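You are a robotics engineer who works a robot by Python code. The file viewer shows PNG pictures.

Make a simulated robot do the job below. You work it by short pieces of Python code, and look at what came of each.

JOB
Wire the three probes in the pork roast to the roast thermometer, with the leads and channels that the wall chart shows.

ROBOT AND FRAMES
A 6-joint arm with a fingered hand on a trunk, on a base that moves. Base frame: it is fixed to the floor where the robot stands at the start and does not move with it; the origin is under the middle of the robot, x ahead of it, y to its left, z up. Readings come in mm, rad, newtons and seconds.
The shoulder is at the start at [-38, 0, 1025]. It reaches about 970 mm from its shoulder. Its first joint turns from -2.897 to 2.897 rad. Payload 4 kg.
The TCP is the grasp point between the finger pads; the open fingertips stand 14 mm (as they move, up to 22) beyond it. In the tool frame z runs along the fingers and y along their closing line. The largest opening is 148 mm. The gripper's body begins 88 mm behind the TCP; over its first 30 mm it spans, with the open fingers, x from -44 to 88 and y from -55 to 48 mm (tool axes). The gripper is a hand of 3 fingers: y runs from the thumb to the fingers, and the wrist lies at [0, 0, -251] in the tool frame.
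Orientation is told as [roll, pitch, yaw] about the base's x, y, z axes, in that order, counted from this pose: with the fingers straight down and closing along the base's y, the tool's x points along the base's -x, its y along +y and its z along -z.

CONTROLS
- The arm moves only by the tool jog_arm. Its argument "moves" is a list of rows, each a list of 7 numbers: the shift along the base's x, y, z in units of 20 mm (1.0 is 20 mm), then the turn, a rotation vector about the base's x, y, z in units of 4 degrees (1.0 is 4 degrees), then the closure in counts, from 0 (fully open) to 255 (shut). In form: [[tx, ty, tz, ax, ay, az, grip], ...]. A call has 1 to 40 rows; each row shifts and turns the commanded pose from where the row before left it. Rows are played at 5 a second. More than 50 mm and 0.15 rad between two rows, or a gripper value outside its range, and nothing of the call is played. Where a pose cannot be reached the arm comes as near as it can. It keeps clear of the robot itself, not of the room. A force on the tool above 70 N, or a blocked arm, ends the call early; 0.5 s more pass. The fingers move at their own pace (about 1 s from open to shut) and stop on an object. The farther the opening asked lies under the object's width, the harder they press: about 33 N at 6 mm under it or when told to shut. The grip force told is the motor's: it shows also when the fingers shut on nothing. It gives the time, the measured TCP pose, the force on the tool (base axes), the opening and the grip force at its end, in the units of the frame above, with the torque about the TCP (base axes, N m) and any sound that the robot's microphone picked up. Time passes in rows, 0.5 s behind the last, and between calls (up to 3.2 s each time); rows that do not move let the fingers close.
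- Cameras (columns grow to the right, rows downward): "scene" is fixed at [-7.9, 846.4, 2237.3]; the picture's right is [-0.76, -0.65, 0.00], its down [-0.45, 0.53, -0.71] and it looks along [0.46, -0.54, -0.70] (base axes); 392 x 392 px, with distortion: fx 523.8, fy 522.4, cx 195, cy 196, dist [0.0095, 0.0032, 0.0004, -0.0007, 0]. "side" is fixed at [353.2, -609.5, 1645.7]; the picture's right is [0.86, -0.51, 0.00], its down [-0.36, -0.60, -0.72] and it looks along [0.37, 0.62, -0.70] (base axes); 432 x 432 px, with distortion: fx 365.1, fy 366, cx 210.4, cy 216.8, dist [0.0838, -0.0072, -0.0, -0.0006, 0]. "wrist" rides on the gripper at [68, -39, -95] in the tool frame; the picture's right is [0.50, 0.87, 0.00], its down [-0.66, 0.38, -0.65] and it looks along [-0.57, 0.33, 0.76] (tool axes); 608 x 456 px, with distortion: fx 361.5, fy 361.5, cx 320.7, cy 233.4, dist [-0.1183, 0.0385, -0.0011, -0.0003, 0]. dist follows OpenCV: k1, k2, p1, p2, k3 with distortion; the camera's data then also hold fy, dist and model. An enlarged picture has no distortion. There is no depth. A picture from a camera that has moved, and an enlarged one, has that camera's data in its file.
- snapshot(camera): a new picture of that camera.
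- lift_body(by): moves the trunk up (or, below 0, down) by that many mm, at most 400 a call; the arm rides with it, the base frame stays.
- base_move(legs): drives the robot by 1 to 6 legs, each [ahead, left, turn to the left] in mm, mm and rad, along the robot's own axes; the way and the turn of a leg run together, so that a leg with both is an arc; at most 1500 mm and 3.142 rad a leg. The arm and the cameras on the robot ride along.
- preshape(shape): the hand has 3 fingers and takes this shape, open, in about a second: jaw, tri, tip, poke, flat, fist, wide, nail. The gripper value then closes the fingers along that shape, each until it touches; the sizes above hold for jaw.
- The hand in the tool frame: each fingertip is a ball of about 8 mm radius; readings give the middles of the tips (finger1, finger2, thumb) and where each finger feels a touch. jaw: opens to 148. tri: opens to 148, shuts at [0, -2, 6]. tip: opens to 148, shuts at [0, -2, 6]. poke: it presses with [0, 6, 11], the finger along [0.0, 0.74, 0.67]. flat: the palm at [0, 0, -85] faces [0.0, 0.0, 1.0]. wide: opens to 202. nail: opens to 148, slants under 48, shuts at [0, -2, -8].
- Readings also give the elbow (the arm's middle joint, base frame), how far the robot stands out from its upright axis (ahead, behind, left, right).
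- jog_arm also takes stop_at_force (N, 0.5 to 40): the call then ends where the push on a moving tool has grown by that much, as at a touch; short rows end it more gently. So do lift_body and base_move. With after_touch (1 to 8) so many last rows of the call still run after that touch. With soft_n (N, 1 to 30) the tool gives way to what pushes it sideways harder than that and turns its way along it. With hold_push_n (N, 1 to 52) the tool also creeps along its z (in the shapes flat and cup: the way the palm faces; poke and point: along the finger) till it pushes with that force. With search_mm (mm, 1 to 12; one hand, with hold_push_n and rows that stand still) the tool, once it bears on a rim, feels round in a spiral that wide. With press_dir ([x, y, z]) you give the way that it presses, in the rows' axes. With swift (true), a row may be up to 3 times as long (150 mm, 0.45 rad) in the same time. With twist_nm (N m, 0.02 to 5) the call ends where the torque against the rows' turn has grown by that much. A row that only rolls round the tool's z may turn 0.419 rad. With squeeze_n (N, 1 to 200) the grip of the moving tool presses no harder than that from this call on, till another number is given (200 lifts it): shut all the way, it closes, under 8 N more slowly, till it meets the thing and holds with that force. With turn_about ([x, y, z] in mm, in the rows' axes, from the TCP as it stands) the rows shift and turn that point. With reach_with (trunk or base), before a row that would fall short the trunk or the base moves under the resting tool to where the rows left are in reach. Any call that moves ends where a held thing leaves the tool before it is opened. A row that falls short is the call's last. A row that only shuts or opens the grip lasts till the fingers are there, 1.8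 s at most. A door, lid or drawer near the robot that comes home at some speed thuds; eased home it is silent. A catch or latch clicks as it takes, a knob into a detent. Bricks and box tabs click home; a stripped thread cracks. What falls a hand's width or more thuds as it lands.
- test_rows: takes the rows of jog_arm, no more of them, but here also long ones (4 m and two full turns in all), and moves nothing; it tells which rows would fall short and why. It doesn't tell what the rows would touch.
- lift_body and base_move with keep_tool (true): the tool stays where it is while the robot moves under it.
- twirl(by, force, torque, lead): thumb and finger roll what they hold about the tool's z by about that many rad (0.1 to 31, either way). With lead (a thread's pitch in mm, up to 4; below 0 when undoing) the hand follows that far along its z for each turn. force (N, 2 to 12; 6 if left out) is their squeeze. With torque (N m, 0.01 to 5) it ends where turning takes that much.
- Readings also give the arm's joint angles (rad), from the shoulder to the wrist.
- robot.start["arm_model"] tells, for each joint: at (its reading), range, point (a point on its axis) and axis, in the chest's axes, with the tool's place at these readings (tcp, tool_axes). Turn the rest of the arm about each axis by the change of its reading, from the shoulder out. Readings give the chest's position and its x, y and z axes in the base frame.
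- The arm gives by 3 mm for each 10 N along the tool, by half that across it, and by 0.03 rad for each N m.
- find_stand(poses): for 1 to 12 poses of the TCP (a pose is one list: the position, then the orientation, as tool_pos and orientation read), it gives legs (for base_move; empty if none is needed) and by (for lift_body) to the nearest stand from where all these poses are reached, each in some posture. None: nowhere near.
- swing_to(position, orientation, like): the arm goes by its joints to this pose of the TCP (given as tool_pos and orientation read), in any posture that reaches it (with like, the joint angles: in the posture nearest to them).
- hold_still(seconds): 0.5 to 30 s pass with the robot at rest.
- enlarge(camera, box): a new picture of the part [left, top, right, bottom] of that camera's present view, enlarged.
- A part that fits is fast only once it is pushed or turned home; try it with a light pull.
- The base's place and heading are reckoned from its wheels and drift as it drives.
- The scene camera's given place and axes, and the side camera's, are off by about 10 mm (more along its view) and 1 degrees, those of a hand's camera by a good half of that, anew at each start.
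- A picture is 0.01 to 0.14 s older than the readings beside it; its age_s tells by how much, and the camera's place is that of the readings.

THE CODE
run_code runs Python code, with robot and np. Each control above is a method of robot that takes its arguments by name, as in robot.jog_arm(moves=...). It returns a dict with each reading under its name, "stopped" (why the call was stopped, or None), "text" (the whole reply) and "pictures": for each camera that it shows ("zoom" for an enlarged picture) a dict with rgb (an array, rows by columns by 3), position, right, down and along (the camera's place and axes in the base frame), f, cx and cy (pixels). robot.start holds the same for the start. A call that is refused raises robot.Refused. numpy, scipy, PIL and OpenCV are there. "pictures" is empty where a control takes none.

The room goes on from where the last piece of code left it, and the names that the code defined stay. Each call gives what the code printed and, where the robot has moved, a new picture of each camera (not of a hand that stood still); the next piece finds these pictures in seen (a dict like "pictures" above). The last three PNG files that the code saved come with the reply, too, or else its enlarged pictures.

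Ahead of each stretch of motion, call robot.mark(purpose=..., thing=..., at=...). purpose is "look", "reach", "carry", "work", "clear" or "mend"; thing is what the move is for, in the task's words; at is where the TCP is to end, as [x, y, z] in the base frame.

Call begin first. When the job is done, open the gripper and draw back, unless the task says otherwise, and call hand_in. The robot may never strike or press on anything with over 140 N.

Request:
begin()

```text
The code runs in /workdir/runs/start0.
t: 0.0
tool_pos: [342.8, -31.2, 1142.4]
orientation: [0.0, 0.0, 0.0]
wrist_force: [-0.1, 0.2, 0.4]
torque: [0.0, 0.0, 0.0]
gripper_width: 148.2
grip_force: 0.1
shape: jaw
fingertips: [[71.2, 41.1, 6.0], [-70.4, 41.0, 6.1], [-0.4, -81.5, 6.2]]
joint angles: [0.106, -0.194, 0.0, 1.703, 0.019, 1.443, -1.677]
elbow: [-1.3, 3.0, 1397.8]
trunk travel left (down, up): [-175.0, 142.0]
robot x, y, heading: [-0.1, -2.0, 0.0]
stands out: [427.0, 313.0, 359.0, 260.0]
chest position: [-67.0, 0.6, 1030.4]
chest axes: [[0.9823, 0.0, -0.1875], [0.0, 1.0, 0.0], [0.1875, 0.0, 0.9823]]
at 0 s; pictures: scene, wrist, side
```

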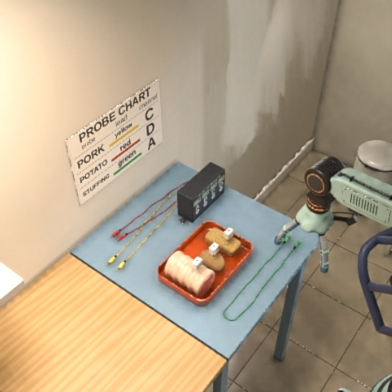

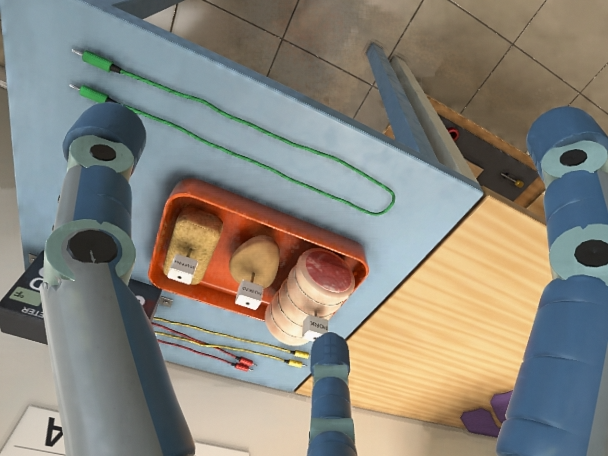

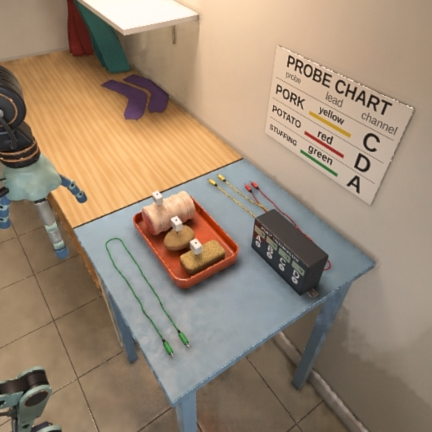

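```python
import json
print(robot.start.keys())
for k,v in robot.start.items():
    if k not in('pictures','text'): print(k,v)
for c,p in robot.start['pictures'].items():
    print(c,{k:(v if k!='rgb' else v.shape) for k,v in p.items()})
r=robot.enlarge(camera='side',box=[240,190,340,300])
print({k:(v if k!='rgb' else v.shape) for k,v in r['pictures']['zoom'].items()})
r2=robot.enlarge(camera='side',box=[130,180,240,290])
r3=robot.enlarge(camera='side',box=[260,40,420,210])
```

```text
dict_keys(['stopped', 'text', 't', 'tool_pos', 'orientation', 'wrist_force', 'torque', 'gripper_width', 'grip_force', 'shape', 'fingertips', 'joint angles', 'elbow', 'trunk travel left (down, up)', 'robot x, y, heading', 'stands out', 'chest position', 'chest axes', 'pictures', 'arm_model'])
stopped None
t 0.0
tool_pos [342.8, -31.2, 1142.4]
orientation [0.0, 0.0, 0.0]
wrist_force [-0.1, 0.2, 0.4]
torque [0.0, 0.0, 0.0]
gripper_width 148.2
grip_force 0.1
shape jaw
fingertips [[71.2, 41.1, 6.0], [-70.4, 41.0, 6.1], [-0.4, -81.5, 6.2]]
joint angles [0.106, -0.194, 0.0, 1.703, 0.019, 1.443, -1.677]
elbow [-1.3, 3.0, 1397.8]
trunk travel left (down, up) [-175.0, 142.0]
robot x, y, heading [-0.1, -2.0, 0.0]
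stands out [427.0, 313.0, 359.0, 260.0]
chest position [-67.0, 0.6, 1030.4]
chest axes [[0.9823, 0.0, -0.1875], [0.0, 1.0, 0.0], [0.1875, 0.0, 0.9823]]
arm_model {'at': [0.10577, -0.19321, 0.0, 1.70414, 0.02007, 1.44286, -1.67744], 'range': [[-2.86234, 2.86234], [-1.46608, 2.05949], [0.0, 0.0], [0.03491, 2.56563], [-2.86234, 2.86234], [-2.00713, 2.00713], [-3.00197, 3.00197]], 'point': [[30.0, 0.0, -167.5], [30.0, 0.0, 0.0], [8.6, 2.3, 110.2], [-4.4, 3.6, 374.7], [103.2, -7.8, 419.3], [336.4, -32.5, 433.4], [349.6, -32.5, 364.6]], 'axis': [[0.0, 0.0, -1.0], [0.1056, 0.9944, 0.0], [0.0, 0.0, 0.0], [0.1056, 0.9944, 0.0], [0.9926, -0.1054, 0.0598], [0.1044, 0.9943, 0.02], [0.1877, 0.0, -0.9822]], 'slides': [False, False, False, False, False, False, False], 'tcp': [383.5, -32.5, 187.1], 'tool_axes': [[-0.9822, -0.0001, -0.1877], [-0.0001, 1.0, 0.0], [0.1877, 0.0, -0.9822]]}
scene {'position': array([  -7.9,  846.4, 2237.3]), 'right': array([-0.7617, -0.6479,  0.    ]), 'down': array([-0.4549,  0.5348, -0.712 ]), 'along': array([ 0.4613, -0.5424, -0.7021]), 'f': 523.8, 'cx': 195.0, 'cy': 196.0, 'fy': 522.4, 'dist': array([ 0.0095,  0.0032,  0.0004, -0.0007,  0.    ]), 'model': 'radial', 'age_s': 0.02, 'rgb': (392, 392, 3)}
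wrist {'position': array([ 277.7,  -71.4, 1237.8]), 'right': array([-5.002e-01,  8.659e-01,  7.000e-04]), 'down': array([0.6552, 0.3781, 0.6541]), 'along': array([ 0.566 ,  0.3277, -0.7565]), 'f': 361.5, 'cx': 320.7, 'cy': 233.4, 'fy': 361.5, 'dist': array([-0.1183,  0.0385, -0.0011, -0.0003,  0.    ]), 'model': 'radial', 'age_s': 0.041, 'rgb': (456, 608, 3)}
side {'position': array([ 353.2, -609.5, 1645.7]), 'right': array([ 0.8599, -0.5105,  0.    ]), 'down': array([-0.3565, -0.6004, -0.7158]), 'along': array([ 0.3654,  0.6155, -0.6983]), 'f': 365.1, 'cx': 210.4, 'cy': 216.8, 'fy': 366.0, 'dist': array([ 0.0838, -0.0072, -0.    , -0.0006,  0.    ]), 'model': 'radial', 'age_s': 0.043, 'rgb': (432, 432, 3)}
{'position': array([ 353.2, -609.5, 1645.7]), 'right': array([ 0.8599, -0.5105,  0.    ]), 'down': array([-0.3565, -0.6004, -0.7158]), 'along': array([ 0.3654,  0.6155, -0.6983]), 'f': 1442.0, 'cx': -95.8, 'cy': 105.4, 'age_s': 0.043, 'rgb': (432, 432, 3)}
at 0 s; pictures: 002_zoom.png, 003_zoom.png, 004_zoom.png
```

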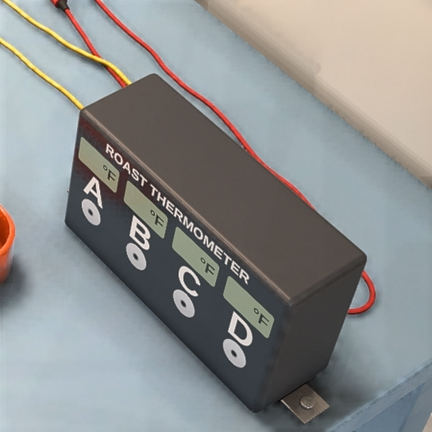

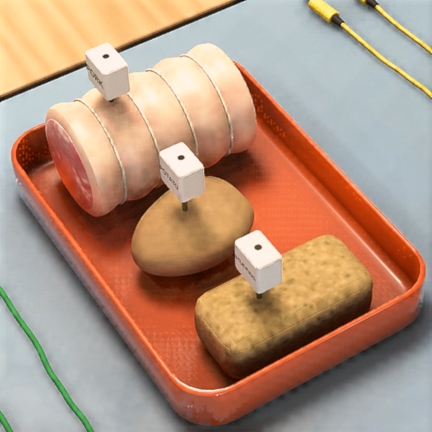

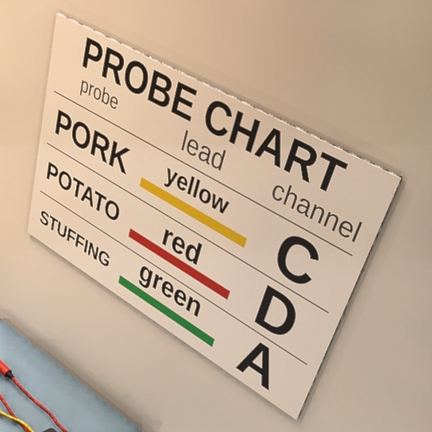

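```python
Z={}
def zoom(name,cam,box):
    r=robot.enlarge(camera=cam,box=box); Z[name]=r['pictures']['zoom']; return Z[name]
Z['s_th']=r['pictures']['zoom'];Z['s_tray']=r2['pictures']['zoom']
zoom('w_probes','wrist',[155,215,345,357])
zoom('w_green','wrist',[55,30,155,120])
zoom('w_yr','wrist',[210,320,330,400])
```

```text
at 0 s; pictures: 005_zoom.png, 006_zoom.png, 007_zoom.png
```

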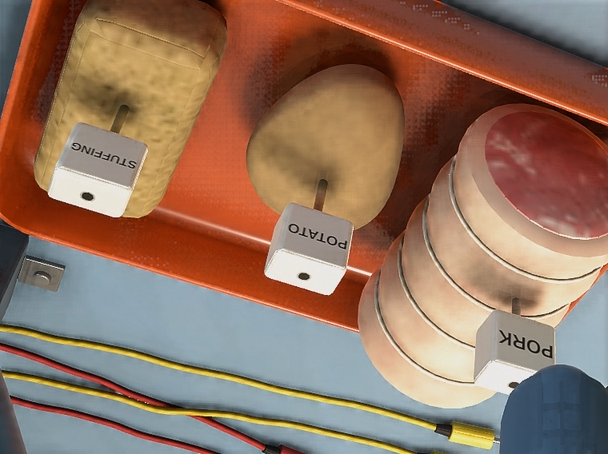

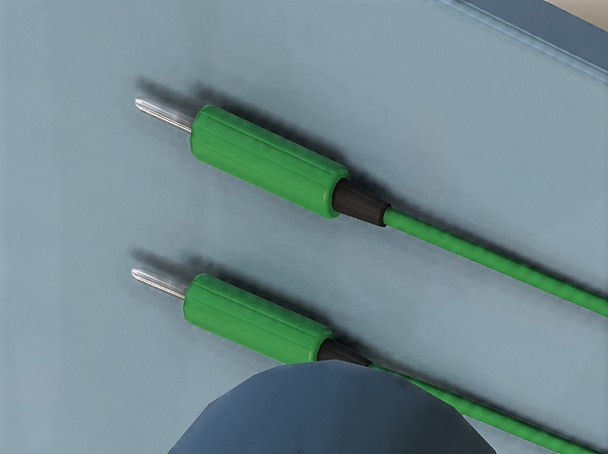

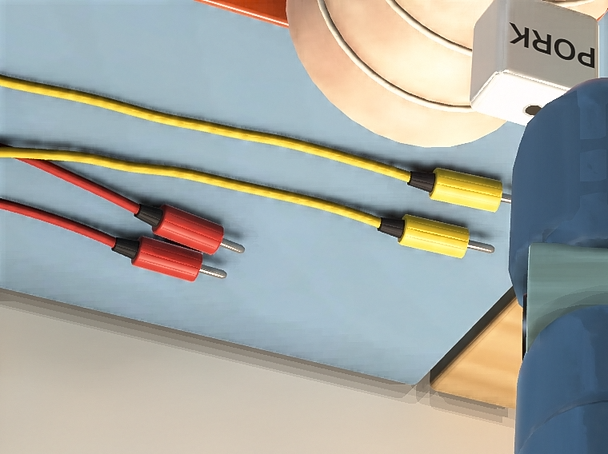

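```python
zoom('s_yr','side',[200,160,272,232])
zoom('s_green','side',[140,305,212,377])
zoom('c_yr','scene',[95,210,160,275])
```

```text
at 0 s; pictures: 008_zoom.png, 009_zoom.png, 010_zoom.png
```

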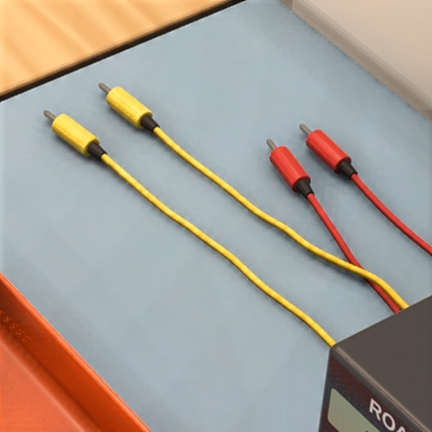

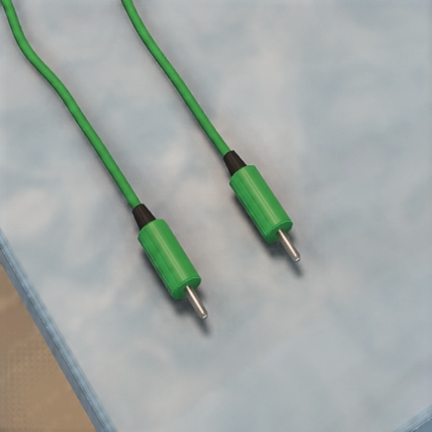

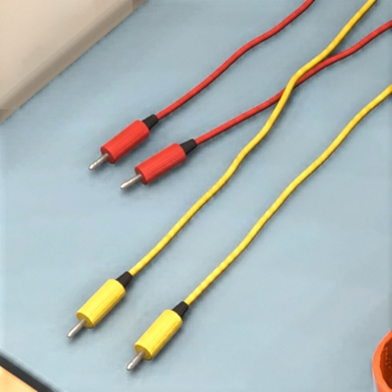

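```python
zoom('c_th','scene',[165,158,235,228])
zoom('c_tray','scene',[170,215,245,290])
zoom('c_green','scene',[255,215,320,280])
```

```text
at 0 s; pictures: 011_zoom.png, 012_zoom.png, 013_zoom.png
```

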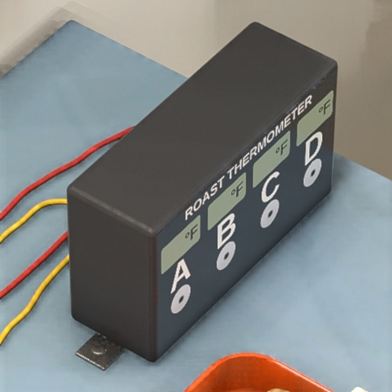

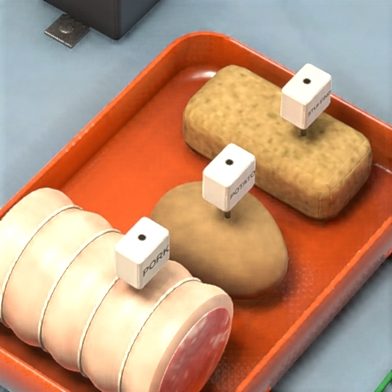

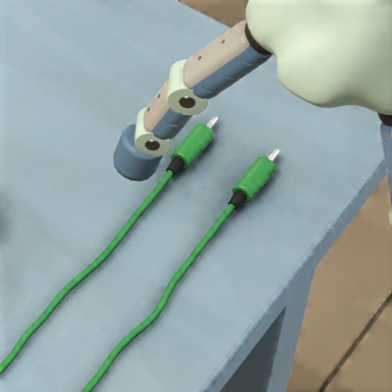

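```python
from scipy.optimize import least_squares
from scipy.spatial.transform import Rotation as Rot
import cv2
from PIL import Image
np.set_printoptions(precision=2,suppress=True,linewidth=150)
obs={
'w_green':{'G1t':(136,103),'G1b':(387,215),'G2t':(132,273)},
's_green':{'G1t':(205,316),'G2t':(298,259),'G1b':(138,207),'G2b':(229,153)},
'c_green':{'G1t':(276,151),'G2t':(215,118),'G1b':(233,205),'G2b':(172,170)},
'w_probes':{'stuf':(87.5,196),'pota':(303.5,276),'pork':(513,384),'screwL':(43,275)},
's_tray':{'stuf':(258,247),'pota':(181,157.5),'pork':(105.5,56)},
'c_tray':{'stuf':(306.5,81),'pota':(229,162),'pork':(142,237.5),'screwL':(67,28)},
'w_yr':{'Y2t':(493,249),'R1t':(244,250),'R2t':(226,274),'Y1b':(409,178),'Y2b':(380,224),'R1b':(137,210),'R2b':(114,244)},
's_yr':{'Y1t':(46,113),'Y2t':(100,85),'R1t':(269,142),'R2t':(302,126),'Y1b':(103,156),'Y2b':(156,129),'R1b':(309,194),'R2b':(354,175)},
'c_yr':{'Y1t':(129,368),'Y2t':(70,335),'R1t':(123,187),'R2t':(91,167),'Y1b':(187,303),'Y2b':(130,274),'R1b':(196,142),'R2b':(157,117)},
's_th':{'A':(91,212),'B':(136,257),'C':(184,304),'D':(234,353),'tFL':(81,111),'tFR':(291,303),'tBR':(366,256),'tBL':(157,73)},
'c_th':{'A':(180.5,298),'B':(226,255),'C':(269.5,213.5),'D':(312,172.5),'tFL':(156,234),'tFR':(337,62),'tBR':(254,22),'tBL':(68,188)},
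}
def camR(p): return np.array([p['right'],p['down'],p['along']]).T
def grp(n): return {'w':'wrist','s':'side','c':'scene'}[n[0]]
def proj(p,X,corr=np.zeros(6)):
    R=camR(p); U,_,V=np.linalg.svd(R); R=U@V
    pos=np.array(p['position'])+R@corr[:3]; R=R@Rot.from_rotvec(corr[3:]).as_matrix()
    q=(np.atleast_2d(X)-pos)@R
    x=q[:,0]/q[:,2];y=q[:,1]/q[:,2]
    if 'dist' in p:
        k1,k2,p1,p2,k3=p['dist'];r2=x*x+y*y;s=1+k1*r2+k2*r2**2+k3*r2**3
        x,y=x*s+2*p1*x*y+p2*(r2+2*x*x),y*s+p1*(r2+2*y*y)+2*p2*x*y
    return np.c_[p['f']*x+p['cx'],p.get('fy',p['f'])*y+p['cy']].squeeze()
def ray(p,uv,corr=np.zeros(6)):
    R=camR(p); U,_,V=np.linalg.svd(R); R=U@V
    pos=np.array(p['position'])+R@corr[:3]; R=R@Rot.from_rotvec(corr[3:]).as_matrix()
    K=np.array([[p['f'],0,p['cx']],[0,p.get('fy',p['f']),p['cy']],[0,0,1.]])
    d=np.array(p['dist']) if 'dist' in p else np.zeros(5)
    xy=cv2.undistortPointsIter(np.array([[uv]],float),K,d,None,None,(3,50,1e-9))[0,0]
    v=R@np.r_[xy,1]; return pos,v/np.linalg.norm(v)
def tri(rays):
    A=np.zeros((3,3));b=np.zeros(3)
    for o,v in rays:
        M=np.eye(3)-np.outer(v,v);A+=M;b+=M@o
    return np.linalg.solve(A,b)
def BA(obs,extra=None,verbose=True):
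    names=sorted({k for o in obs.values() for k in o})
    names=[n for n in names if sum(n in o for o in obs.values())>=2]
    X0=np.array([tri([ray(Z[i],o[n]) for i,o in obs.items() if n in o]) for n in names])
    G=['wrist','side','scene']
    def un(x): return {g:x[6*i:6*i+6] for i,g in enumerate(G)},dict(zip(names,x[18:].reshape(-1,3)))
    def f(x):
        C,P=un(x);res=[]
        for i,o in obs.items():
            ks=[n for n in o if n in P]
            if not ks: continue
            e=np.atleast_2d(proj(Z[i],np.array([P[n] for n in ks]),C[grp(i)]))-np.array([o[n] for n in ks])
            s=np.array([3. if n[0]=='t' else 1.2 for n in ks])[:,None]
            res+=list((e/s).ravel())
        for g in G:
            k=0.5 if g=='wrist' else 1
            res+=list(C[g][:3]/(7*k))+list(C[g][3:]/(0.012*k))
        if extra: res+=list(extra(P))
        return np.array(res)
    s=least_squares(f,np.r_[np.zeros(18),X0.ravel()],x_scale='jac',loss='soft_l1')
    C,P=un(s.x)
    if verbose:
        print('rms',np.sqrt(np.mean(s.fun**2)))
        for g in G: print(g,C[g][:3],np.degrees(C[g][3:]))
        for n in names: print(n,P[n])
    return C,P
def extra(P):
    t=[P[n][2] for n in ['G1t','G2t','Y1t','Y2t','R1t','R2t']]
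    s=[P[n][2] for n in 'ABCD']
    return list((np.array(t)-np.mean(t))/0.5)+list((np.array(s)-np.mean(s))/0.3)
C,P=BA(obs,extra)
for n in ['G1','G2','Y1','Y2','R1','R2']:
    d=P[n+'t']-P[n+'b'];print(n,d,np.linalg.norm(d),np.degrees(np.arctan2(d[1],d[0])))
```

```text
rms 0.4217929104989992
wrist [-0.88 -1.01 -1.92] [ 0.02 -0.38 -0.14]
side [ 2.24 -3.52  2.72] [-0.37  0.46 -0.17]
scene [-3.82  5.03  0.17] [-0.63 -0.51 -0.12]
A [ 817.68 -105.35  883.  ]
B [ 820.25 -153.42  882.95]
C [ 823.19 -201.15  882.89]
D [ 826.01 -248.66  882.9 ]
G1b [ 476.95 -206.25  850.88]
G1t [ 480.02 -257.78  850.79]
G2b [ 516.94 -205.14  852.82]
G2t [ 520.19 -255.87  850.76]
R1b [952.4  109.1  851.08]
R1t [959.93 159.79 850.73]
R2b [983.87 110.41 850.78]
R2t [984.34 161.62 850.53]
Y1b [870.93 194.55 852.17]
Y1t [863.61 245.2  850.84]
Y2b [910.25 200.63 851.36]
Y2t [904.16 251.24 851.15]
pork [626.24 117.52 981.42]
pota [636.43  25.44 955.89]
screwL [849.64 -63.38 846.37]
stuf [646.24 -62.91 945.28]
tBL [884.65 -76.35 961.07]
tBR [ 895.61 -270.52  960.2 ]
tFL [816.48 -80.84 962.21]
tFR [ 830.22 -274.99  960.98]
G1 [  3.07 -51.53  -0.09] 51.62461576900627 -86.5867308197567
G2 [  3.24 -50.73  -2.06] 50.87744731081041 -86.34047476221072
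Y1 [-7.32 50.65 -1.33] 51.190952644181266 98.22782677631879
Y2 [-6.09 50.61 -0.21] 50.97354680794986 96.86196682472712
R1 [ 7.54 50.7  -0.34] 51.25506298680897 81.54286334668907
R2 [ 0.47 51.21 -0.25] 51.217564392726146 89.47978331762341
at 0 s; pictures: none, as the robot has not moved
```

```python
zoom('s_hand','side',[0,130,130,260])
zoom('c_hand','scene',[255,165,365,275])
def onz(n,uv,z):
    o,v=ray(Z[n],uv,C[grp(n)]);return o+v*(z-o[2])/v[2]
for n,pts in {'w_green':[(136,103),(199,132),(338,193),(387,215)],'s_green':[(205,316),(186,285),(152,228),(138,207)],'c_yr':[(129,368),(143,350),(173,317),(187,303)]}.items():
    q=[onz(n,p,850.8) for p in pts];print(n,[round(np.linalg.norm(a-q[0]),1) for a in q])
o=Z['w_green'];print(o['f'],np.linalg.norm(P['G1t']-o['position']),(P['G1t']-o['position'])@o['along'])
print(robot.start['text'])
```

```text
w_green [np.float64(0.0), np.float64(12.6), np.float64(41.3), np.float64(51.8)]
s_green [np.float64(0.0), np.float64(14.3), np.float64(41.1), np.float64(51.6)]
c_yr [np.float64(0.0), np.float64(13.6), np.float64(40.1), np.float64(51.8)]
1595.2 474.81570965564913 346.2134064941235
t: 0.0
tool_pos: [342.8, -31.2, 1142.4]
orientation: [0.0, 0.0, 0.0]
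wrist_force: [-0.1, 0.2, 0.4]
torque: [0.0, 0.0, 0.0]
gripper_width: 148.2
grip_force: 0.1
shape: jaw
fingertips: [[71.2, 41.1, 6.0], [-70.4, 41.0, 6.1], [-0.4, -81.5, 6.2]]
joint angles: [0.106, -0.194, 0.0, 1.703, 0.019, 1.443, -1.677]
elbow: [-1.3, 3.0, 1397.8]
trunk travel left (down, up): [-175.0, 142.0]
robot x, y, heading: [-0.1, -2.0, 0.0]
stands out: [427.0, 313.0, 359.0, 260.0]
chest position: [-67.0, 0.6, 1030.4]
chest axes: [[0.9823, 0.0, -0.1875], [0.0, 1.0, 0.0], [0.1875, 0.0, 0.9823]]
at 0 s; pictures: 014_zoom.png, 015_zoom.png
```

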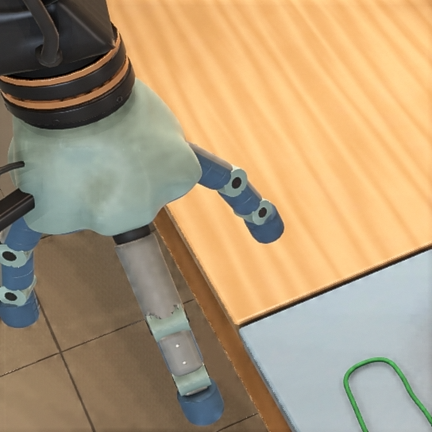

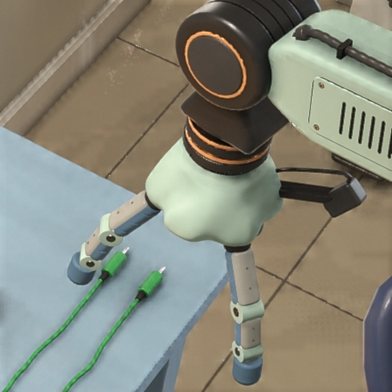

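```python
S0=robot.start['pictures']
Z['s_full']=S0['side'];Z['c_full']=S0['scene'];Z['w_full']=S0['wrist']
zoom('s_low','side',[0,250,216,432])
zoom('c_rob','scene',[240,130,392,392])
zoom('s_tab','side',[190,150,400,360])
for nm,uv in {'FL':(75,229),'BL':(243,158),'BR':(375,264),'FR':(171,404)}.items(): print(nm,onz('s_full',uv,845))
for nm,uv in {'BL':(71,254),'BR':(178,161),'FL':(228,359)}.items(): print(nm,onz('c_full',uv,845))
a=tri([ray(Z['s_full'],(278,44),C['side']),ray(Z['c_full'],(66,139),C['scene'])]);print('chart TL',a)
a=tri([ray(Z['s_full'],(414,107),C['side']),ray(Z['c_full'],(160,80),C['scene'])]);print('chart TR',a)
a=tri([ray(Z['s_full'],(371,205),C['side']),ray(Z['c_full'],(163,151),C['scene'])]);print('chart BR',a)
```

```text
FL [405.52 245.66 845.  ]
BL [1043.27  290.61  845.  ]
BR [1073.08 -299.49  845.  ]
FR [ 433.82 -335.96  845.  ]
BL [1035.44  293.1   845.  ]
BR [1079.62 -292.25  845.  ]
FL [398.43 248.23 845.  ]
chart TL [1058.1   198.3  1269.87]
chart TR [1078.15 -216.38 1264.28]
chart BR [1084.96 -207.71  969.32]
at 0 s; pictures: 016_zoom.png, 017_zoom.png, 018_zoom.png
```

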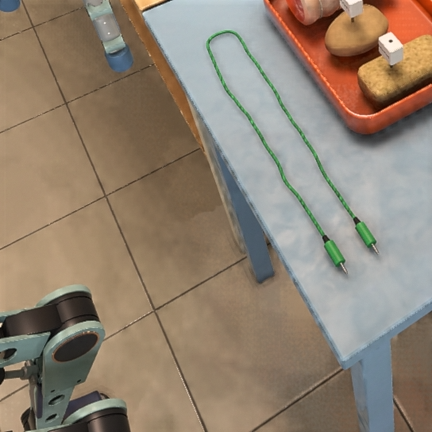

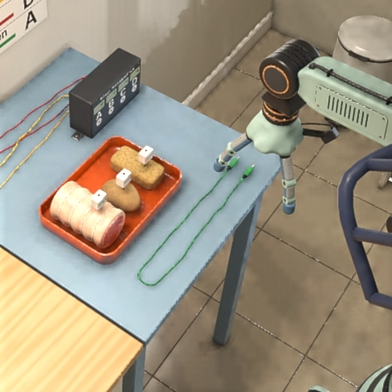

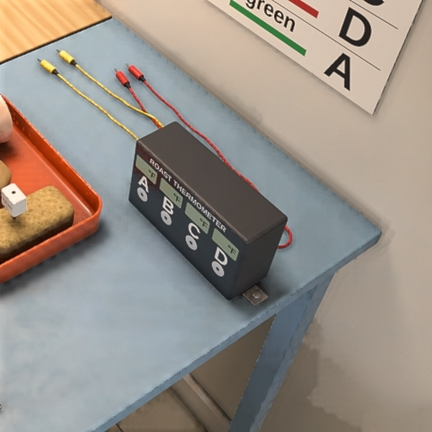

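```python
R0=np.diag([-1.,1,-1]);K=np.array([0,0,1.])
def R2o(R): return Rot.from_matrix(R@R0.T).as_euler('xyz')
def o2R(o): return Rot.from_euler('xyz',o).as_matrix()@R0
def unit(v): v=np.array(v,float);return v/np.linalg.norm(v)
def Rflat(psi,al):
    psi,al=np.radians([psi,al]);h=np.array([np.cos(psi),np.sin(psi),0])
    z=h*np.sin(al)-K*np.cos(al);y=-(h*np.cos(al)+K*np.sin(al));return np.c_[np.cross(y,z),y,z]
def Rvert(phi,al):
    # wrist lies toward azimuth phi from the probe
    phi,al=np.radians([phi,al]);h=np.array([np.cos(phi),np.sin(phi),0])
    z=-K*np.sin(al)-h*np.cos(al);y=-(-K*np.cos(al)+h*np.sin(al));return np.c_[np.cross(y,z),y,z]
def pose(p,R): return [float(a) for a in list(p)+list(R2o(R))]
al=50
PS={}
for n in ['G1','G2','Y1','Y2','R1','R2']:
    d=unit(P[n+'t']-P[n+'b']);PS[n]=(P[n+'t']-d*35+K*8,Rflat(np.degrees(np.arctan2(d[1],d[0])),al))
for n in 'ACD': PS[n]=(P[n]-np.array([20,1,-6]),Rflat(3.3,al))
PS['stuf']=(P['stuf']+K*20,Rvert(-110,al));PS['pork']=(P['pork']+K*20,Rvert(120,al));PS['pota']=(P['pota']+K*20,Rvert(180,al))
for n,(p,R) in PS.items():
    r=robot.find_stand(poses=[pose(p,R)]);print(n,p,r['text'])
r=robot.find_stand(poses=[pose(*v) for v in PS.values()]);print(r)
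```

```text
G1 [ 477.94 -222.84  858.85] legs: []
by: 0.0
G2 [ 517.96 -220.97  860.18] legs: []
by: 0.0
Y1 [868.62 210.57 859.75] legs: [[750.0, -525.0, 0.0]]
by: 100.0
Y2 [908.34 216.49 859.3 ] legs: [[750.0, -525.0, 0.0]]
by: 100.0
R1 [954.79 125.17 858.97] legs: [[750.0, -600.0, 0.0]]
by: 0.0
R2 [984.02 126.63 858.7 ] legs: [[750.0, -525.0, 0.0]]
by: 100.0
A [ 797.68 -106.35  889.  ] legs: [[75.0, 0.0, 0.0]]
by: 0.0
C [ 803.19 -202.15  888.89] legs: [[150.0, 0.0, 0.0]]
by: 0.0
D [ 806.01 -249.66  888.9 ] legs: [[150.0, 0.0, 0.0]]
by: 0.0
stuf [646.24 -62.91 965.28] legs: [[150.0, 0.0, 0.0]]
by: 0.0
pork [ 626.24  117.52 1001.42] legs: [[75.0, 75.0, 0.0]]
by: 0.0
pota [636.43  25.44 975.89] legs: []
by: 0.0
{'stopped': None, 'text': 'legs: None\nby: None', 'legs': None, 'by': None, 'pictures': {}}
at 0 s; pictures: scene, wrist, side
```

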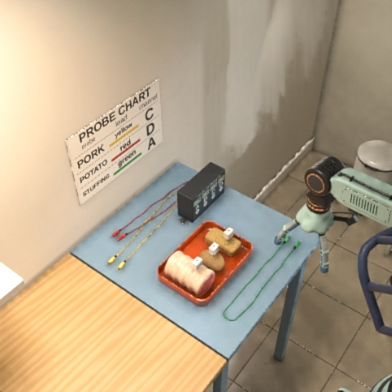

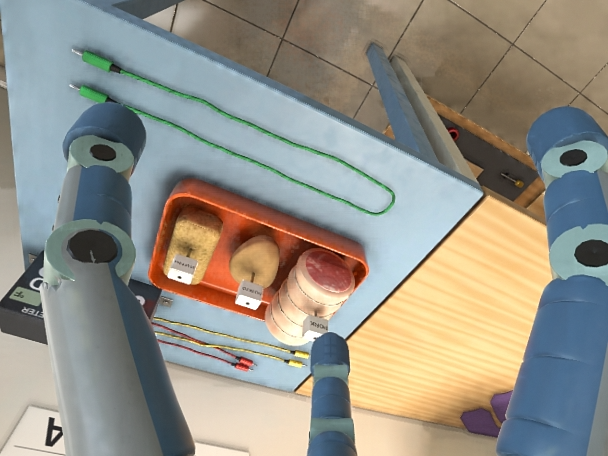

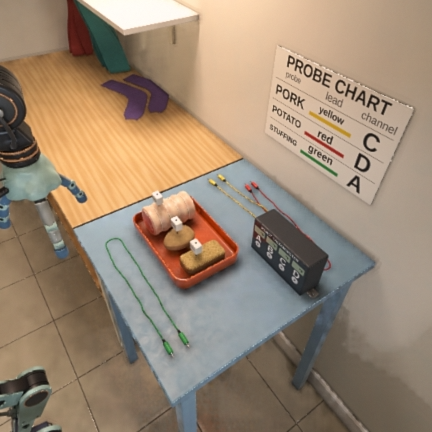

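```python
AM=robot.start['arm_model']
JI=[0,1,3,4,5,6]
q_at=np.array(AM['at'])[JI];JP=np.array(AM['point'])[JI];JA=np.array([unit(AM['axis'][i]) for i in JI]);JR=np.array(AM['range'])[JI]
T_p=np.array(AM['tcp']);T_R=np.array(AM['tool_axes']).T
def orth(R):
    U,_,V=np.linalg.svd(R);return U@V
T_R=orth(T_R)
def chest(r): return np.array(r['chest position']),orth(np.array(r['chest axes']).T)
def fk(q,ch,full=False):
    R=ch[1].copy();t=ch[0].copy();pts=[]
    for i in range(6):
        pts.append(R@JP[i]+t)
        Ri=Rot.from_rotvec(JA[i]*(q[i]-q_at[i])).as_matrix()
        t=t+R@(JP[i]-Ri@JP[i]);R=R@Ri
    return (R@T_p+t,R@T_R,pts) if full else (R@T_p+t,R@T_R)
def ik(p,R,ch,q0):
    def f(q):
        a,B=fk(q,ch);return np.r_[a-p,200*Rot.from_matrix(B@R.T).as_rotvec()]
    s=least_squares(f,np.clip(q0,JR[:,0]+1e-3,JR[:,1]-1e-3),bounds=(JR[:,0],JR[:,1]));return s.x,np.linalg.norm(s.fun)
ch0=chest(robot.start);print(fk(q_at,ch0,True))
def rows_to(p0,R0_,p1,R1,g,n):
    d=(np.array(p1)-p0)/n/20;w=np.degrees(Rot.from_matrix(R1@R0_.T).as_rotvec())/n/4
    return [[*map(float,d),*map(float,w),g]]*n
p0=np.array(robot.start['tool_pos'])
for n in ['Y1','R2','D']:
    print(n,robot.test_rows(moves=rows_to(p0,R0,*PS[n],0,4))['text'])
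for dx in (0,100,150,200,250,300,350):
    ch=(ch0[0]+[dx,0,0],ch0[1]);out=[]
    for n in ['Y1','Y2','R1','R2','A','D']:
        best=min((ik(*PS[n],ch,np.array([0,.7,.8,a,b,c])) for a,b in((-1,1.2),(1,1.2),(0,.5)) for c in(-2,0,2)),key=lambda s:s[1]);out.append((n,round(best[1])))
    print(dx,out)
zoom('s_leg','side',[0,350,82,432]);zoom('c_rob2','scene',[320,200,392,392])
```

```text
(array([ 344.78,  -31.9 , 1142.28]), array([[-1., -0.,  0.],
       [-0.,  1.,  0.],
       [-0.,  0., -1.]]), [array([-68.94,   0.6 , 860.25]), array([ -37.53,    0.6 , 1024.78]), array([  -1.07,    4.2 , 1399.28]), array([ 112.99,   -7.2 , 1422.91]), array([ 344.69,  -31.9 , 1393.04]), array([ 344.76,  -31.9 , 1322.99])])
Y1 would fall short: row 2, 3, 4 (row 2: joint 5 at its end (1 is at the shoulder); short by 87.0 mm and 0.419 rad; no clear posture reaches the last pose from here; it does with the base 300.0 mm ahead and 0.0 to the left; with reach_with the robot looks for a place from which the rows are in reach)
fingertips at the last pose, as now bent (base frame): [[943.0, 198.0, 824.0], [803.0, 177.0, 824.0], [862.0, 266.0, 919.0]]
R2 would fall short: row 2, 3, 4 (row 2: joint 6 at its end (1 is at the shoulder); short by 70.0 mm and 0.314 rad; no clear posture reaches the last pose from here; it does with the base 450.0 mm ahead and 0.0 to the left; with reach_with the robot looks for a place from which the rows are in reach)
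fingertips at the last pose, as now bent (base frame): [[1056.0, 103.0, 824.0], [914.0, 104.0, 824.0], [986.0, 183.0, 918.0]]
D would fall short: row 3, 4 (row 3: joint 6 at its end (1 is at the shoulder); short by 36.0 mm and 0.122 rad; another posture of the arm reaches the last pose; with reach_with the robot looks for a place from which the rows are in reach)
fingertips at the last pose, as now bent (base frame): [[790.0, -323.0, 854.0], [781.0, -181.0, 854.0], [865.0, -248.0, 948.0]]
0 [('Y1', 133), ('Y2', 157), ('R1', 159), ('R2', 195), ('A', 0), ('D', 0)]
100 [('Y1', 69), ('Y2', 91), ('R1', 91), ('R2', 126), ('A', 0), ('D', 0)]
150 [('Y1', 37), ('Y2', 59), ('R1', 58), ('R2', 93), ('A', 0), ('D', 0)]
200 [('Y1', 6), ('Y2', 28), ('R1', 27), ('R2', 62), ('A', 0), ('D', 0)]
250 [('Y1', 0), ('Y2', 0), ('R1', 0), ('R2', 30), ('A', 0), ('D', 0)]
300 [('Y1', 0), ('Y2', 0), ('R1', 0), ('R2', 0), ('A', 0), ('D', 0)]
350 [('Y1', 0), ('Y2', 0), ('R1', 0), ('R2', 0), ('A', 0), ('D', 0)]
at 0 s; pictures: scene, wrist, side, 036_zoom.png, 037_zoom.png
```

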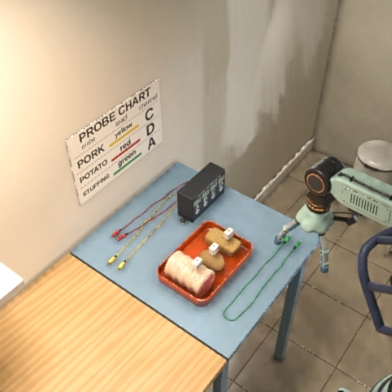

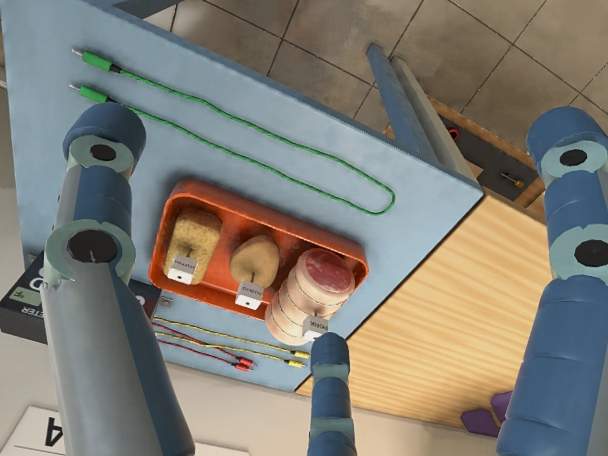

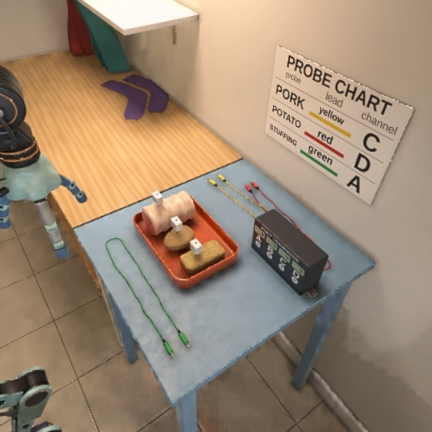

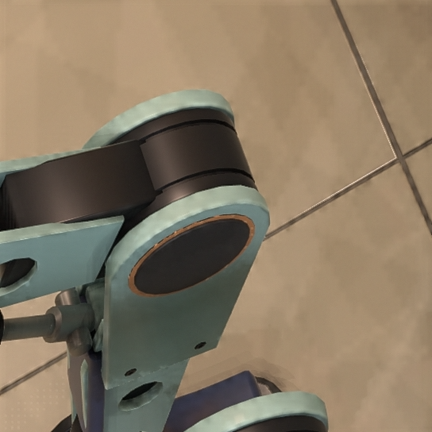

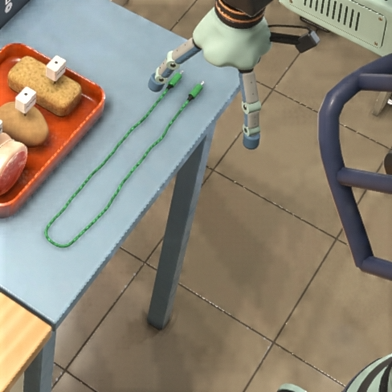

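```python
zoom('c_floor','scene',[250,110,392,252])
for nm,uv,z in [('corner',(312,148),0),('base1',(262,199),0),('wall2',(350,171),0),('binTop',(376,155),300),('binTop',(376,155),400),('binTop',(376,155),600),('legFR',(281,359),0)]: print(nm,onz('c_full',uv,z))
for nm,uv,z in [('legBR',(299,388),0),('legFL',(132,362),0)]: print(nm,onz('s_full',uv,z))
def fs(keys):
    r=robot.find_stand(poses=[pose(*PS[k]) for k in keys]);print(keys,r['legs'],r['by'])
PS['stuf2']=(P['stuf']+K*20,Rvert(-90,al));PS['pork2']=(P['pork']+K*20,Rvert(-90,al));PS['pota2']=(P['pota']+K*20,Rvert(-90,al))
fs(['Y1','Y2','R1','R2'])
fs(['Y1','Y2','R1','R2','A','C','D'])
fs(['Y1','Y2','R1','R2','A','C','D','stuf2','pork2','pota2'])
fs(['Y1','Y2','R1','R2','A','C','D','stuf2','pork2','pota2','G1','G2'])
```

```text
corner [ 1155.69 -1659.12     0.  ]
base1 [ 1129.45 -1059.46     0.  ]
wall2 [  854.1  -1620.89     0.  ]
binTop [  693.79 -1502.44   300.  ]
binTop [  657.54 -1380.7    400.  ]
binTop [  585.03 -1137.23   600.  ]
legFR [ 461.33 -277.1     0.  ]
legBR [1016.09 -273.46    0.  ]
legFL [440.83 196.81   0.  ]
['Y1', 'Y2', 'R1', 'R2'] [[750.0, -525.0, 0.0]] 100.0
['Y1', 'Y2', 'R1', 'R2', 'A', 'C', 'D'] [[750.0, -525.0, 0.0], [0.0, 0.0, 0.524]] 100.0
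['Y1', 'Y2', 'R1', 'R2', 'A', 'C', 'D', 'stuf2', 'pork2', 'pota2'] [[750.0, -525.0, 0.0], [0.0, 0.0, 0.524]] 100.0
['Y1', 'Y2', 'R1', 'R2', 'A', 'C', 'D', 'stuf2', 'pork2', 'pota2', 'G1', 'G2'] [[750.0, -525.0, 0.0], [0.0, 0.0, 0.524]] 100.0
at 0 s; pictures: scene, wrist, side, 039_zoom.png
```

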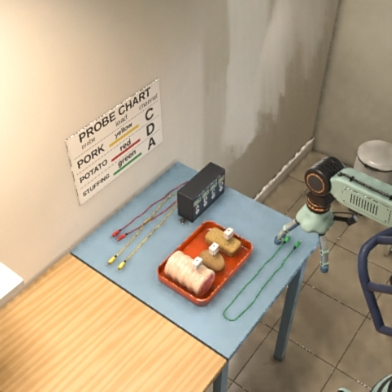

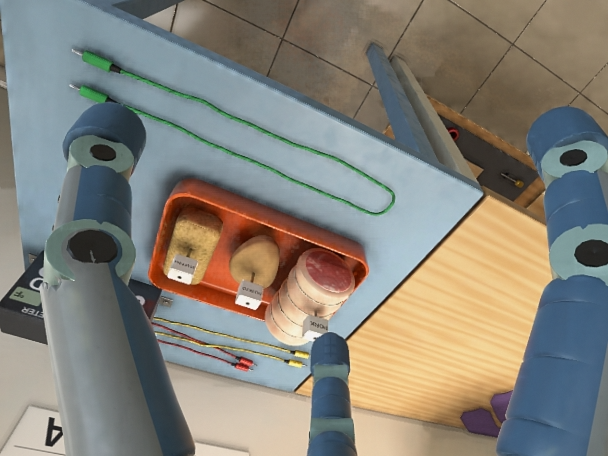

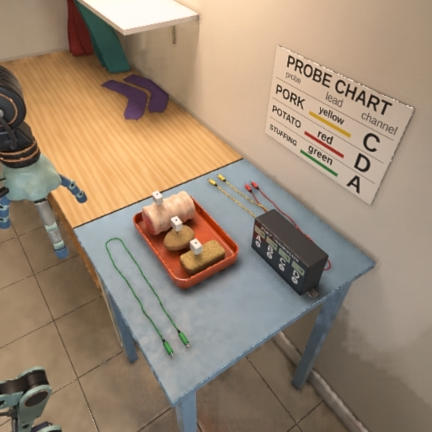

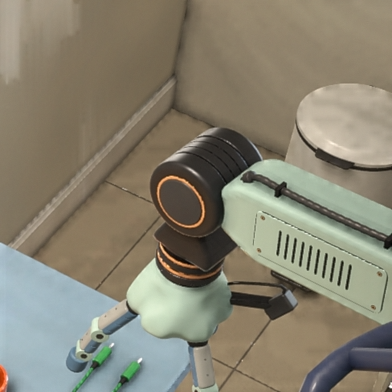

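```python
def Rz(a): return Rot.from_euler('z',a,degrees=True).as_matrix()
def ch_at(x,y,hd,dz=0): return (Rz(hd)@(ch0[0]+[0,0,dz])+[x,y,0],Rz(hd)@ch0[1])
TOP={'thumb':np.eye(3),'f1':Rz(-120)}
def allik(p,R,ch):
    out=[]
    for a,b in((-1,1.2),(1,1.2),(-2,-1.2),(2,-1.2)):
        for c in(-2,0,2):
            d=ch[1].T@(p-R[:,2]*251-ch[0])
            q,e=ik(p,R,ch,np.array([-np.arctan2(d[1],d[0]-30),.4,1.5,a,b,c]))
            if e<0.5 and not any(np.abs(q-o).max()<.05 for o in out): out.append(q)
    return out
print((R0@TOP['f1']).T@(R0@[0,-1,0]))
for ph in (-135,-45,0,180,90): PS['stuf%d'%ph]=(P['stuf']+K*20,Rvert(ph,al));PS['pota%d'%ph]=(P['pota']+K*20,Rvert(ph,al));PS['pork%d'%ph]=(P['pork']+K*20,Rvert(ph,al))
for nm,ch,keys in [('start',ch0,['G1','G2','A','stuf2','stuf-135','stuf180']),('side',ch_at(720,-570,93,60),['G1','G2','Y1','Y2','R1','R2','A','C','D','stuf2','stuf-135','stuf-45','stuf0','pota2','pota-135','pota-45','pota0','pork2','pork-135','pork-45','pork0'])]:
    for t in TOP:
        print('==',nm,t)
        for k in keys: print(k,[q for q in allik(PS[k][0],PS[k][1]@TOP[t],ch) if q[4]>0])
```

```text
[0.87 0.5  0.  ]
== start thumb
G1 [array([ 0.06,  0.53,  1.81, -1.19,  0.94, -0.78])]
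G2 [array([ 0.06,  0.6 ,  1.65, -1.14,  0.98, -0.88])]
A [array([0.19, 0.82, 1.09, 0.87, 0.27, 2.16])]
stuf2 []
stuf-135 [array([ 0.32,  0.53,  1.34,  0.88,  0.93, -1.58])]
stuf180 [array([ 0.13,  0.35,  1.66,  0.38,  0.27, -0.45])]
== start f1
G1 [array([ 0.06,  0.53,  1.81, -1.19,  0.94, -2.87])]
G2 [array([ 0.06,  0.6 ,  1.65, -1.14,  0.98, -2.97])]
A [array([0.19, 0.82, 1.09, 0.87, 0.27, 0.06])]
stuf2 []
stuf-135 [array([0.32, 0.53, 1.34, 0.88, 0.93, 2.61])]
stuf180 [array([ 0.13,  0.35,  1.66,  0.38,  0.27, -2.54])]
== side thumb
G1 [array([-0.36,  0.91,  1.22,  0.22,  1.66,  0.3 ])]
G2 [array([-0.3 ,  0.87,  1.3 ,  0.18,  1.63,  0.24])]
Y1 [array([0.32, 0.97, 1.09, 1.41, 0.35, 1.52])]
Y2 [array([0.37, 1.02, 0.99, 1.28, 0.39, 1.65])]
R1 [array([0.41, 0.8 , 1.48, 2.3 , 0.28, 0.75])]
R2 [array([0.5 , 0.86, 1.37, 1.82, 0.4 , 1.08])]
A [array([-0.18,  0.59,  1.81, -1.06,  1.1 , -0.61])]
C [array([-0.22,  0.46,  2.15, -1.14,  1.02, -0.39])]
D [array([-0.25,  0.41,  2.3 , -1.17,  1.  , -0.28])]
stuf2 [array([-0.15,  0.17,  2.19, -2.14,  0.18,  2.29])]
stuf-135 [array([-0.38,  0.33,  1.92, -1.14,  0.8 ,  2.07])]
stuf-45 [array([ 0.15,  0.25,  2.05,  1.32,  0.56, -2.01])]
stuf0 [array([ 0.22,  0.49,  1.6 ,  0.81,  1.16, -2.19])]
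pota2 [array([-0.13,  0.32,  1.88, -1.14,  0.15,  1.26])]
pota-135 [array([-0.33,  0.49,  1.58, -1.  ,  0.86,  1.82])]
pota-45 [array([ 0.11,  0.4 ,  1.73,  1.08,  0.6 , -1.7 ])]
pota0 [array([ 0.18,  0.7 ,  1.17,  0.76,  1.3 , -1.99])]
pork2 [array([-0.12,  0.49,  1.49, -0.42,  0.32,  0.52])]
pork-135 [array([-0.29,  0.7 ,  1.09, -0.83,  1.  ,  1.52])]
pork-45 [array([ 0.09,  0.59,  1.29,  0.81,  0.73, -1.35])]
pork0 []
== side f1
G1 [array([-0.36,  0.91,  1.22,  0.22,  1.66, -1.79])]
G2 [array([-0.3 ,  0.87,  1.3 ,  0.18,  1.63, -1.85])]
Y1 [array([ 0.32,  0.97,  1.09,  1.41,  0.35, -0.58])]
Y2 [array([ 0.37,  1.02,  0.99,  1.28,  0.39, -0.45])]
R1 [array([ 0.41,  0.8 ,  1.48,  2.3 ,  0.28, -1.34])]
R2 [array([ 0.5 ,  0.86,  1.37,  1.82,  0.4 , -1.01])]
A [array([-0.18,  0.59,  1.81, -1.06,  1.1 , -2.71])]
C [array([-0.22,  0.46,  2.15, -1.14,  1.02, -2.49])]
D [array([-0.25,  0.41,  2.3 , -1.17,  1.  , -2.38])]
stuf2 [array([-0.15,  0.17,  2.19, -2.14,  0.18,  0.19])]
stuf-135 [array([-0.38,  0.33,  1.92, -1.14,  0.8 , -0.02])]
stuf-45 [array([0.15, 0.25, 2.05, 1.32, 0.56, 2.18])]
stuf0 [array([0.22, 0.49, 1.6 , 0.81, 1.16, 2.  ])]
pota2 [array([-0.13,  0.32,  1.88, -1.14,  0.15, -0.84])]
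pota-135 [array([-0.33,  0.49,  1.58, -1.  ,  0.86, -0.27])]
pota-45 [array([0.11, 0.4 , 1.73, 1.08, 0.6 , 2.49])]
pota0 [array([0.18, 0.7 , 1.17, 0.76, 1.3 , 2.2 ])]
pork2 [array([-0.12,  0.49,  1.49, -0.42,  0.32, -1.57])]
pork-135 [array([-0.29,  0.7 ,  1.09, -0.83,  1.  , -0.57])]
pork-45 [array([0.09, 0.59, 1.29, 0.81, 0.73, 2.84])]
pork0 []
at 0 s; pictures: none, as the robot has not moved
```

```python
def se2log(dx,dy,th):
    V=np.array([[np.sin(th),-(1-np.cos(th))],[1-np.cos(th),np.sin(th)]])/th
    v=np.linalg.solve(V,[dx,dy]);return [float(v[0]),float(v[1]),float(th)]
leg=se2log(725,-690,np.radians(93));print(leg)
LOG=[]
def st(r,full=False):
    global cur
    cur=r;LOG.append({k:v for k,v in r.items() if k!='pictures'})
    if full: print(r['text']);return
    print({k:r.get(k) for k in ('t','stopped','tool_pos','orientation','wrist_force','torque','gripper_width','grip_force','fingertips','joint angles')},[l for l in r['text'].split('\n') if any(w in l.lower() for w in('touch','sound','heard','short'))])
robot.mark(purpose='reach',thing='yellow lead, first plug',at=[869,210,860])
st(robot.preshape(shape='tip'),True)
st(robot.base_move(legs=[leg]),True)
```

```text
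[-1.6237154885617668, -1119.8037389193264, 1.6231562043547265]
t: 0.9
tool_pos: [342.8, -31.2, 1142.4]
orientation: [0.0, 0.0, 0.0]
wrist_force: [0.2, 0.3, -1.4]
torque: [0.02, -0.04, 0.03]
gripper_width: 148.2
grip_force: 0.0
shape: tip
fingertips: [[71.2, 41.1, 6.0], [-70.4, 41.0, 6.1], [-0.4, -81.5, 6.2]]
joint angles: [0.106, -0.194, 0.0, 1.703, 0.019, 1.443, -1.677]
elbow: [-1.3, 3.0, 1397.8]
trunk travel left (down, up): [-175.0, 142.0]
robot x, y, heading: [-0.1, -2.0, 0.0]
stands out: [427.0, 313.0, 359.0, 260.0]
chest position: [-67.0, 0.6, 1030.4]
chest axes: [[0.9823, 0.0, -0.1875], [0.0, 1.0, 0.0], [0.1875, 0.0, 0.9823]]
t: 10.9
tool_pos: [744.1, -330.7, 1143.3]
orientation: [0.001, 0.001, 1.619]
wrist_force: [0.2, 0.1, 0.8]
torque: [0.01, 0.01, 0.03]
gripper_width: 148.2
grip_force: 0.1
shape: tip
fingertips: [[71.2, 41.1, 6.0], [-70.4, 41.0, 6.1], [-0.4, -81.5, 6.2]]
joint angles: [0.106, -0.194, 0.0, 1.703, 0.021, 1.443, -1.677]
elbow: [725.5, -677.7, 1400.7]
trunk travel left (down, up): [-175.0, 142.0]
robot x, y, heading: [724.8, -675.4, 1.618]
stands out: [427.0, 313.0, 359.0, 260.0]
chest position: [731.6, -742.6, 1030.4]
chest axes: [[-0.0456, 0.9812, -0.1875], [-0.9989, -0.0464, -0.0003], [-0.009, 0.1873, 0.9823]]
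cut short: leg 1
at 11 s; pictures: scene, wrist, side
```

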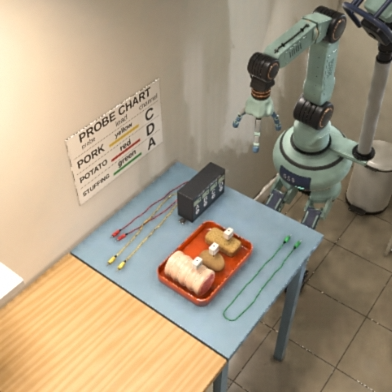

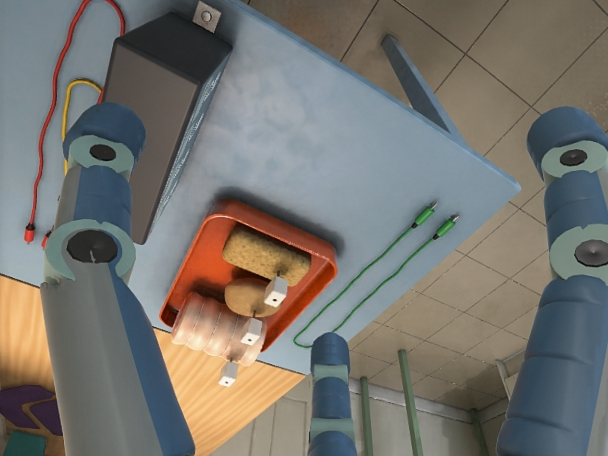

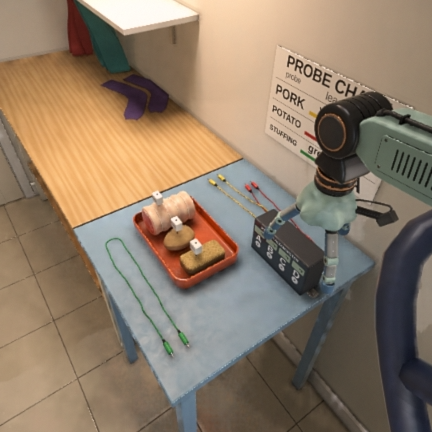

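```python
print(cur['stopped'],cur.keys())
zoom('w2_probes','wrist',[190,265,350,395])
zoom('w2_green','wrist',[390,185,490,260])
zoom('c_robot','scene',[255,100,392,240])
```

```text
None dict_keys(['stopped', 'text', 't', 'tool_pos', 'orientation', 'wrist_force', 'torque', 'gripper_width', 'grip_force', 'shape', 'fingertips', 'joint angles', 'elbow', 'trunk travel left (down, up)', 'robot x, y, heading', 'stands out', 'chest position', 'chest axes', 'cut short', 'pictures'])
at 11 s; pictures: 048_zoom.png, 049_zoom.png, 050_zoom.png
```

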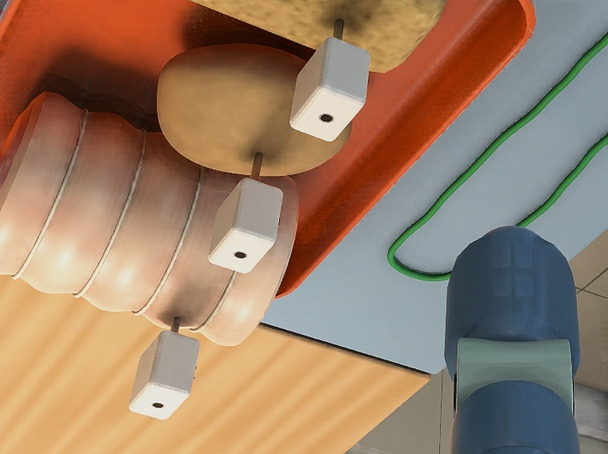

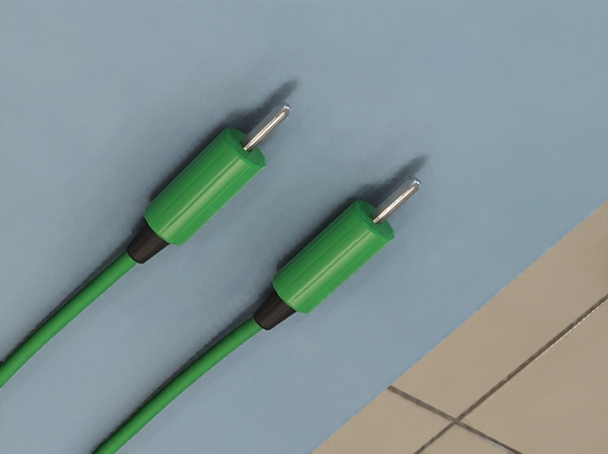

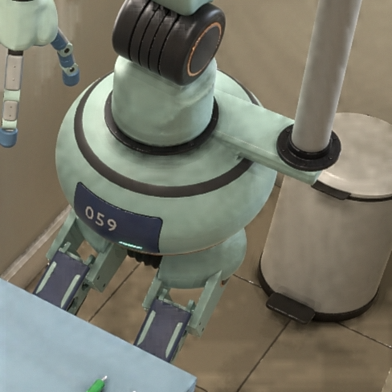

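```python
zoom('w2_th','wrist',[0,0,330,260])
zoom('w2_red','wrist',[0,190,100,265])
```

```text
at 11 s; pictures: 051_zoom.png, 052_zoom.png
```

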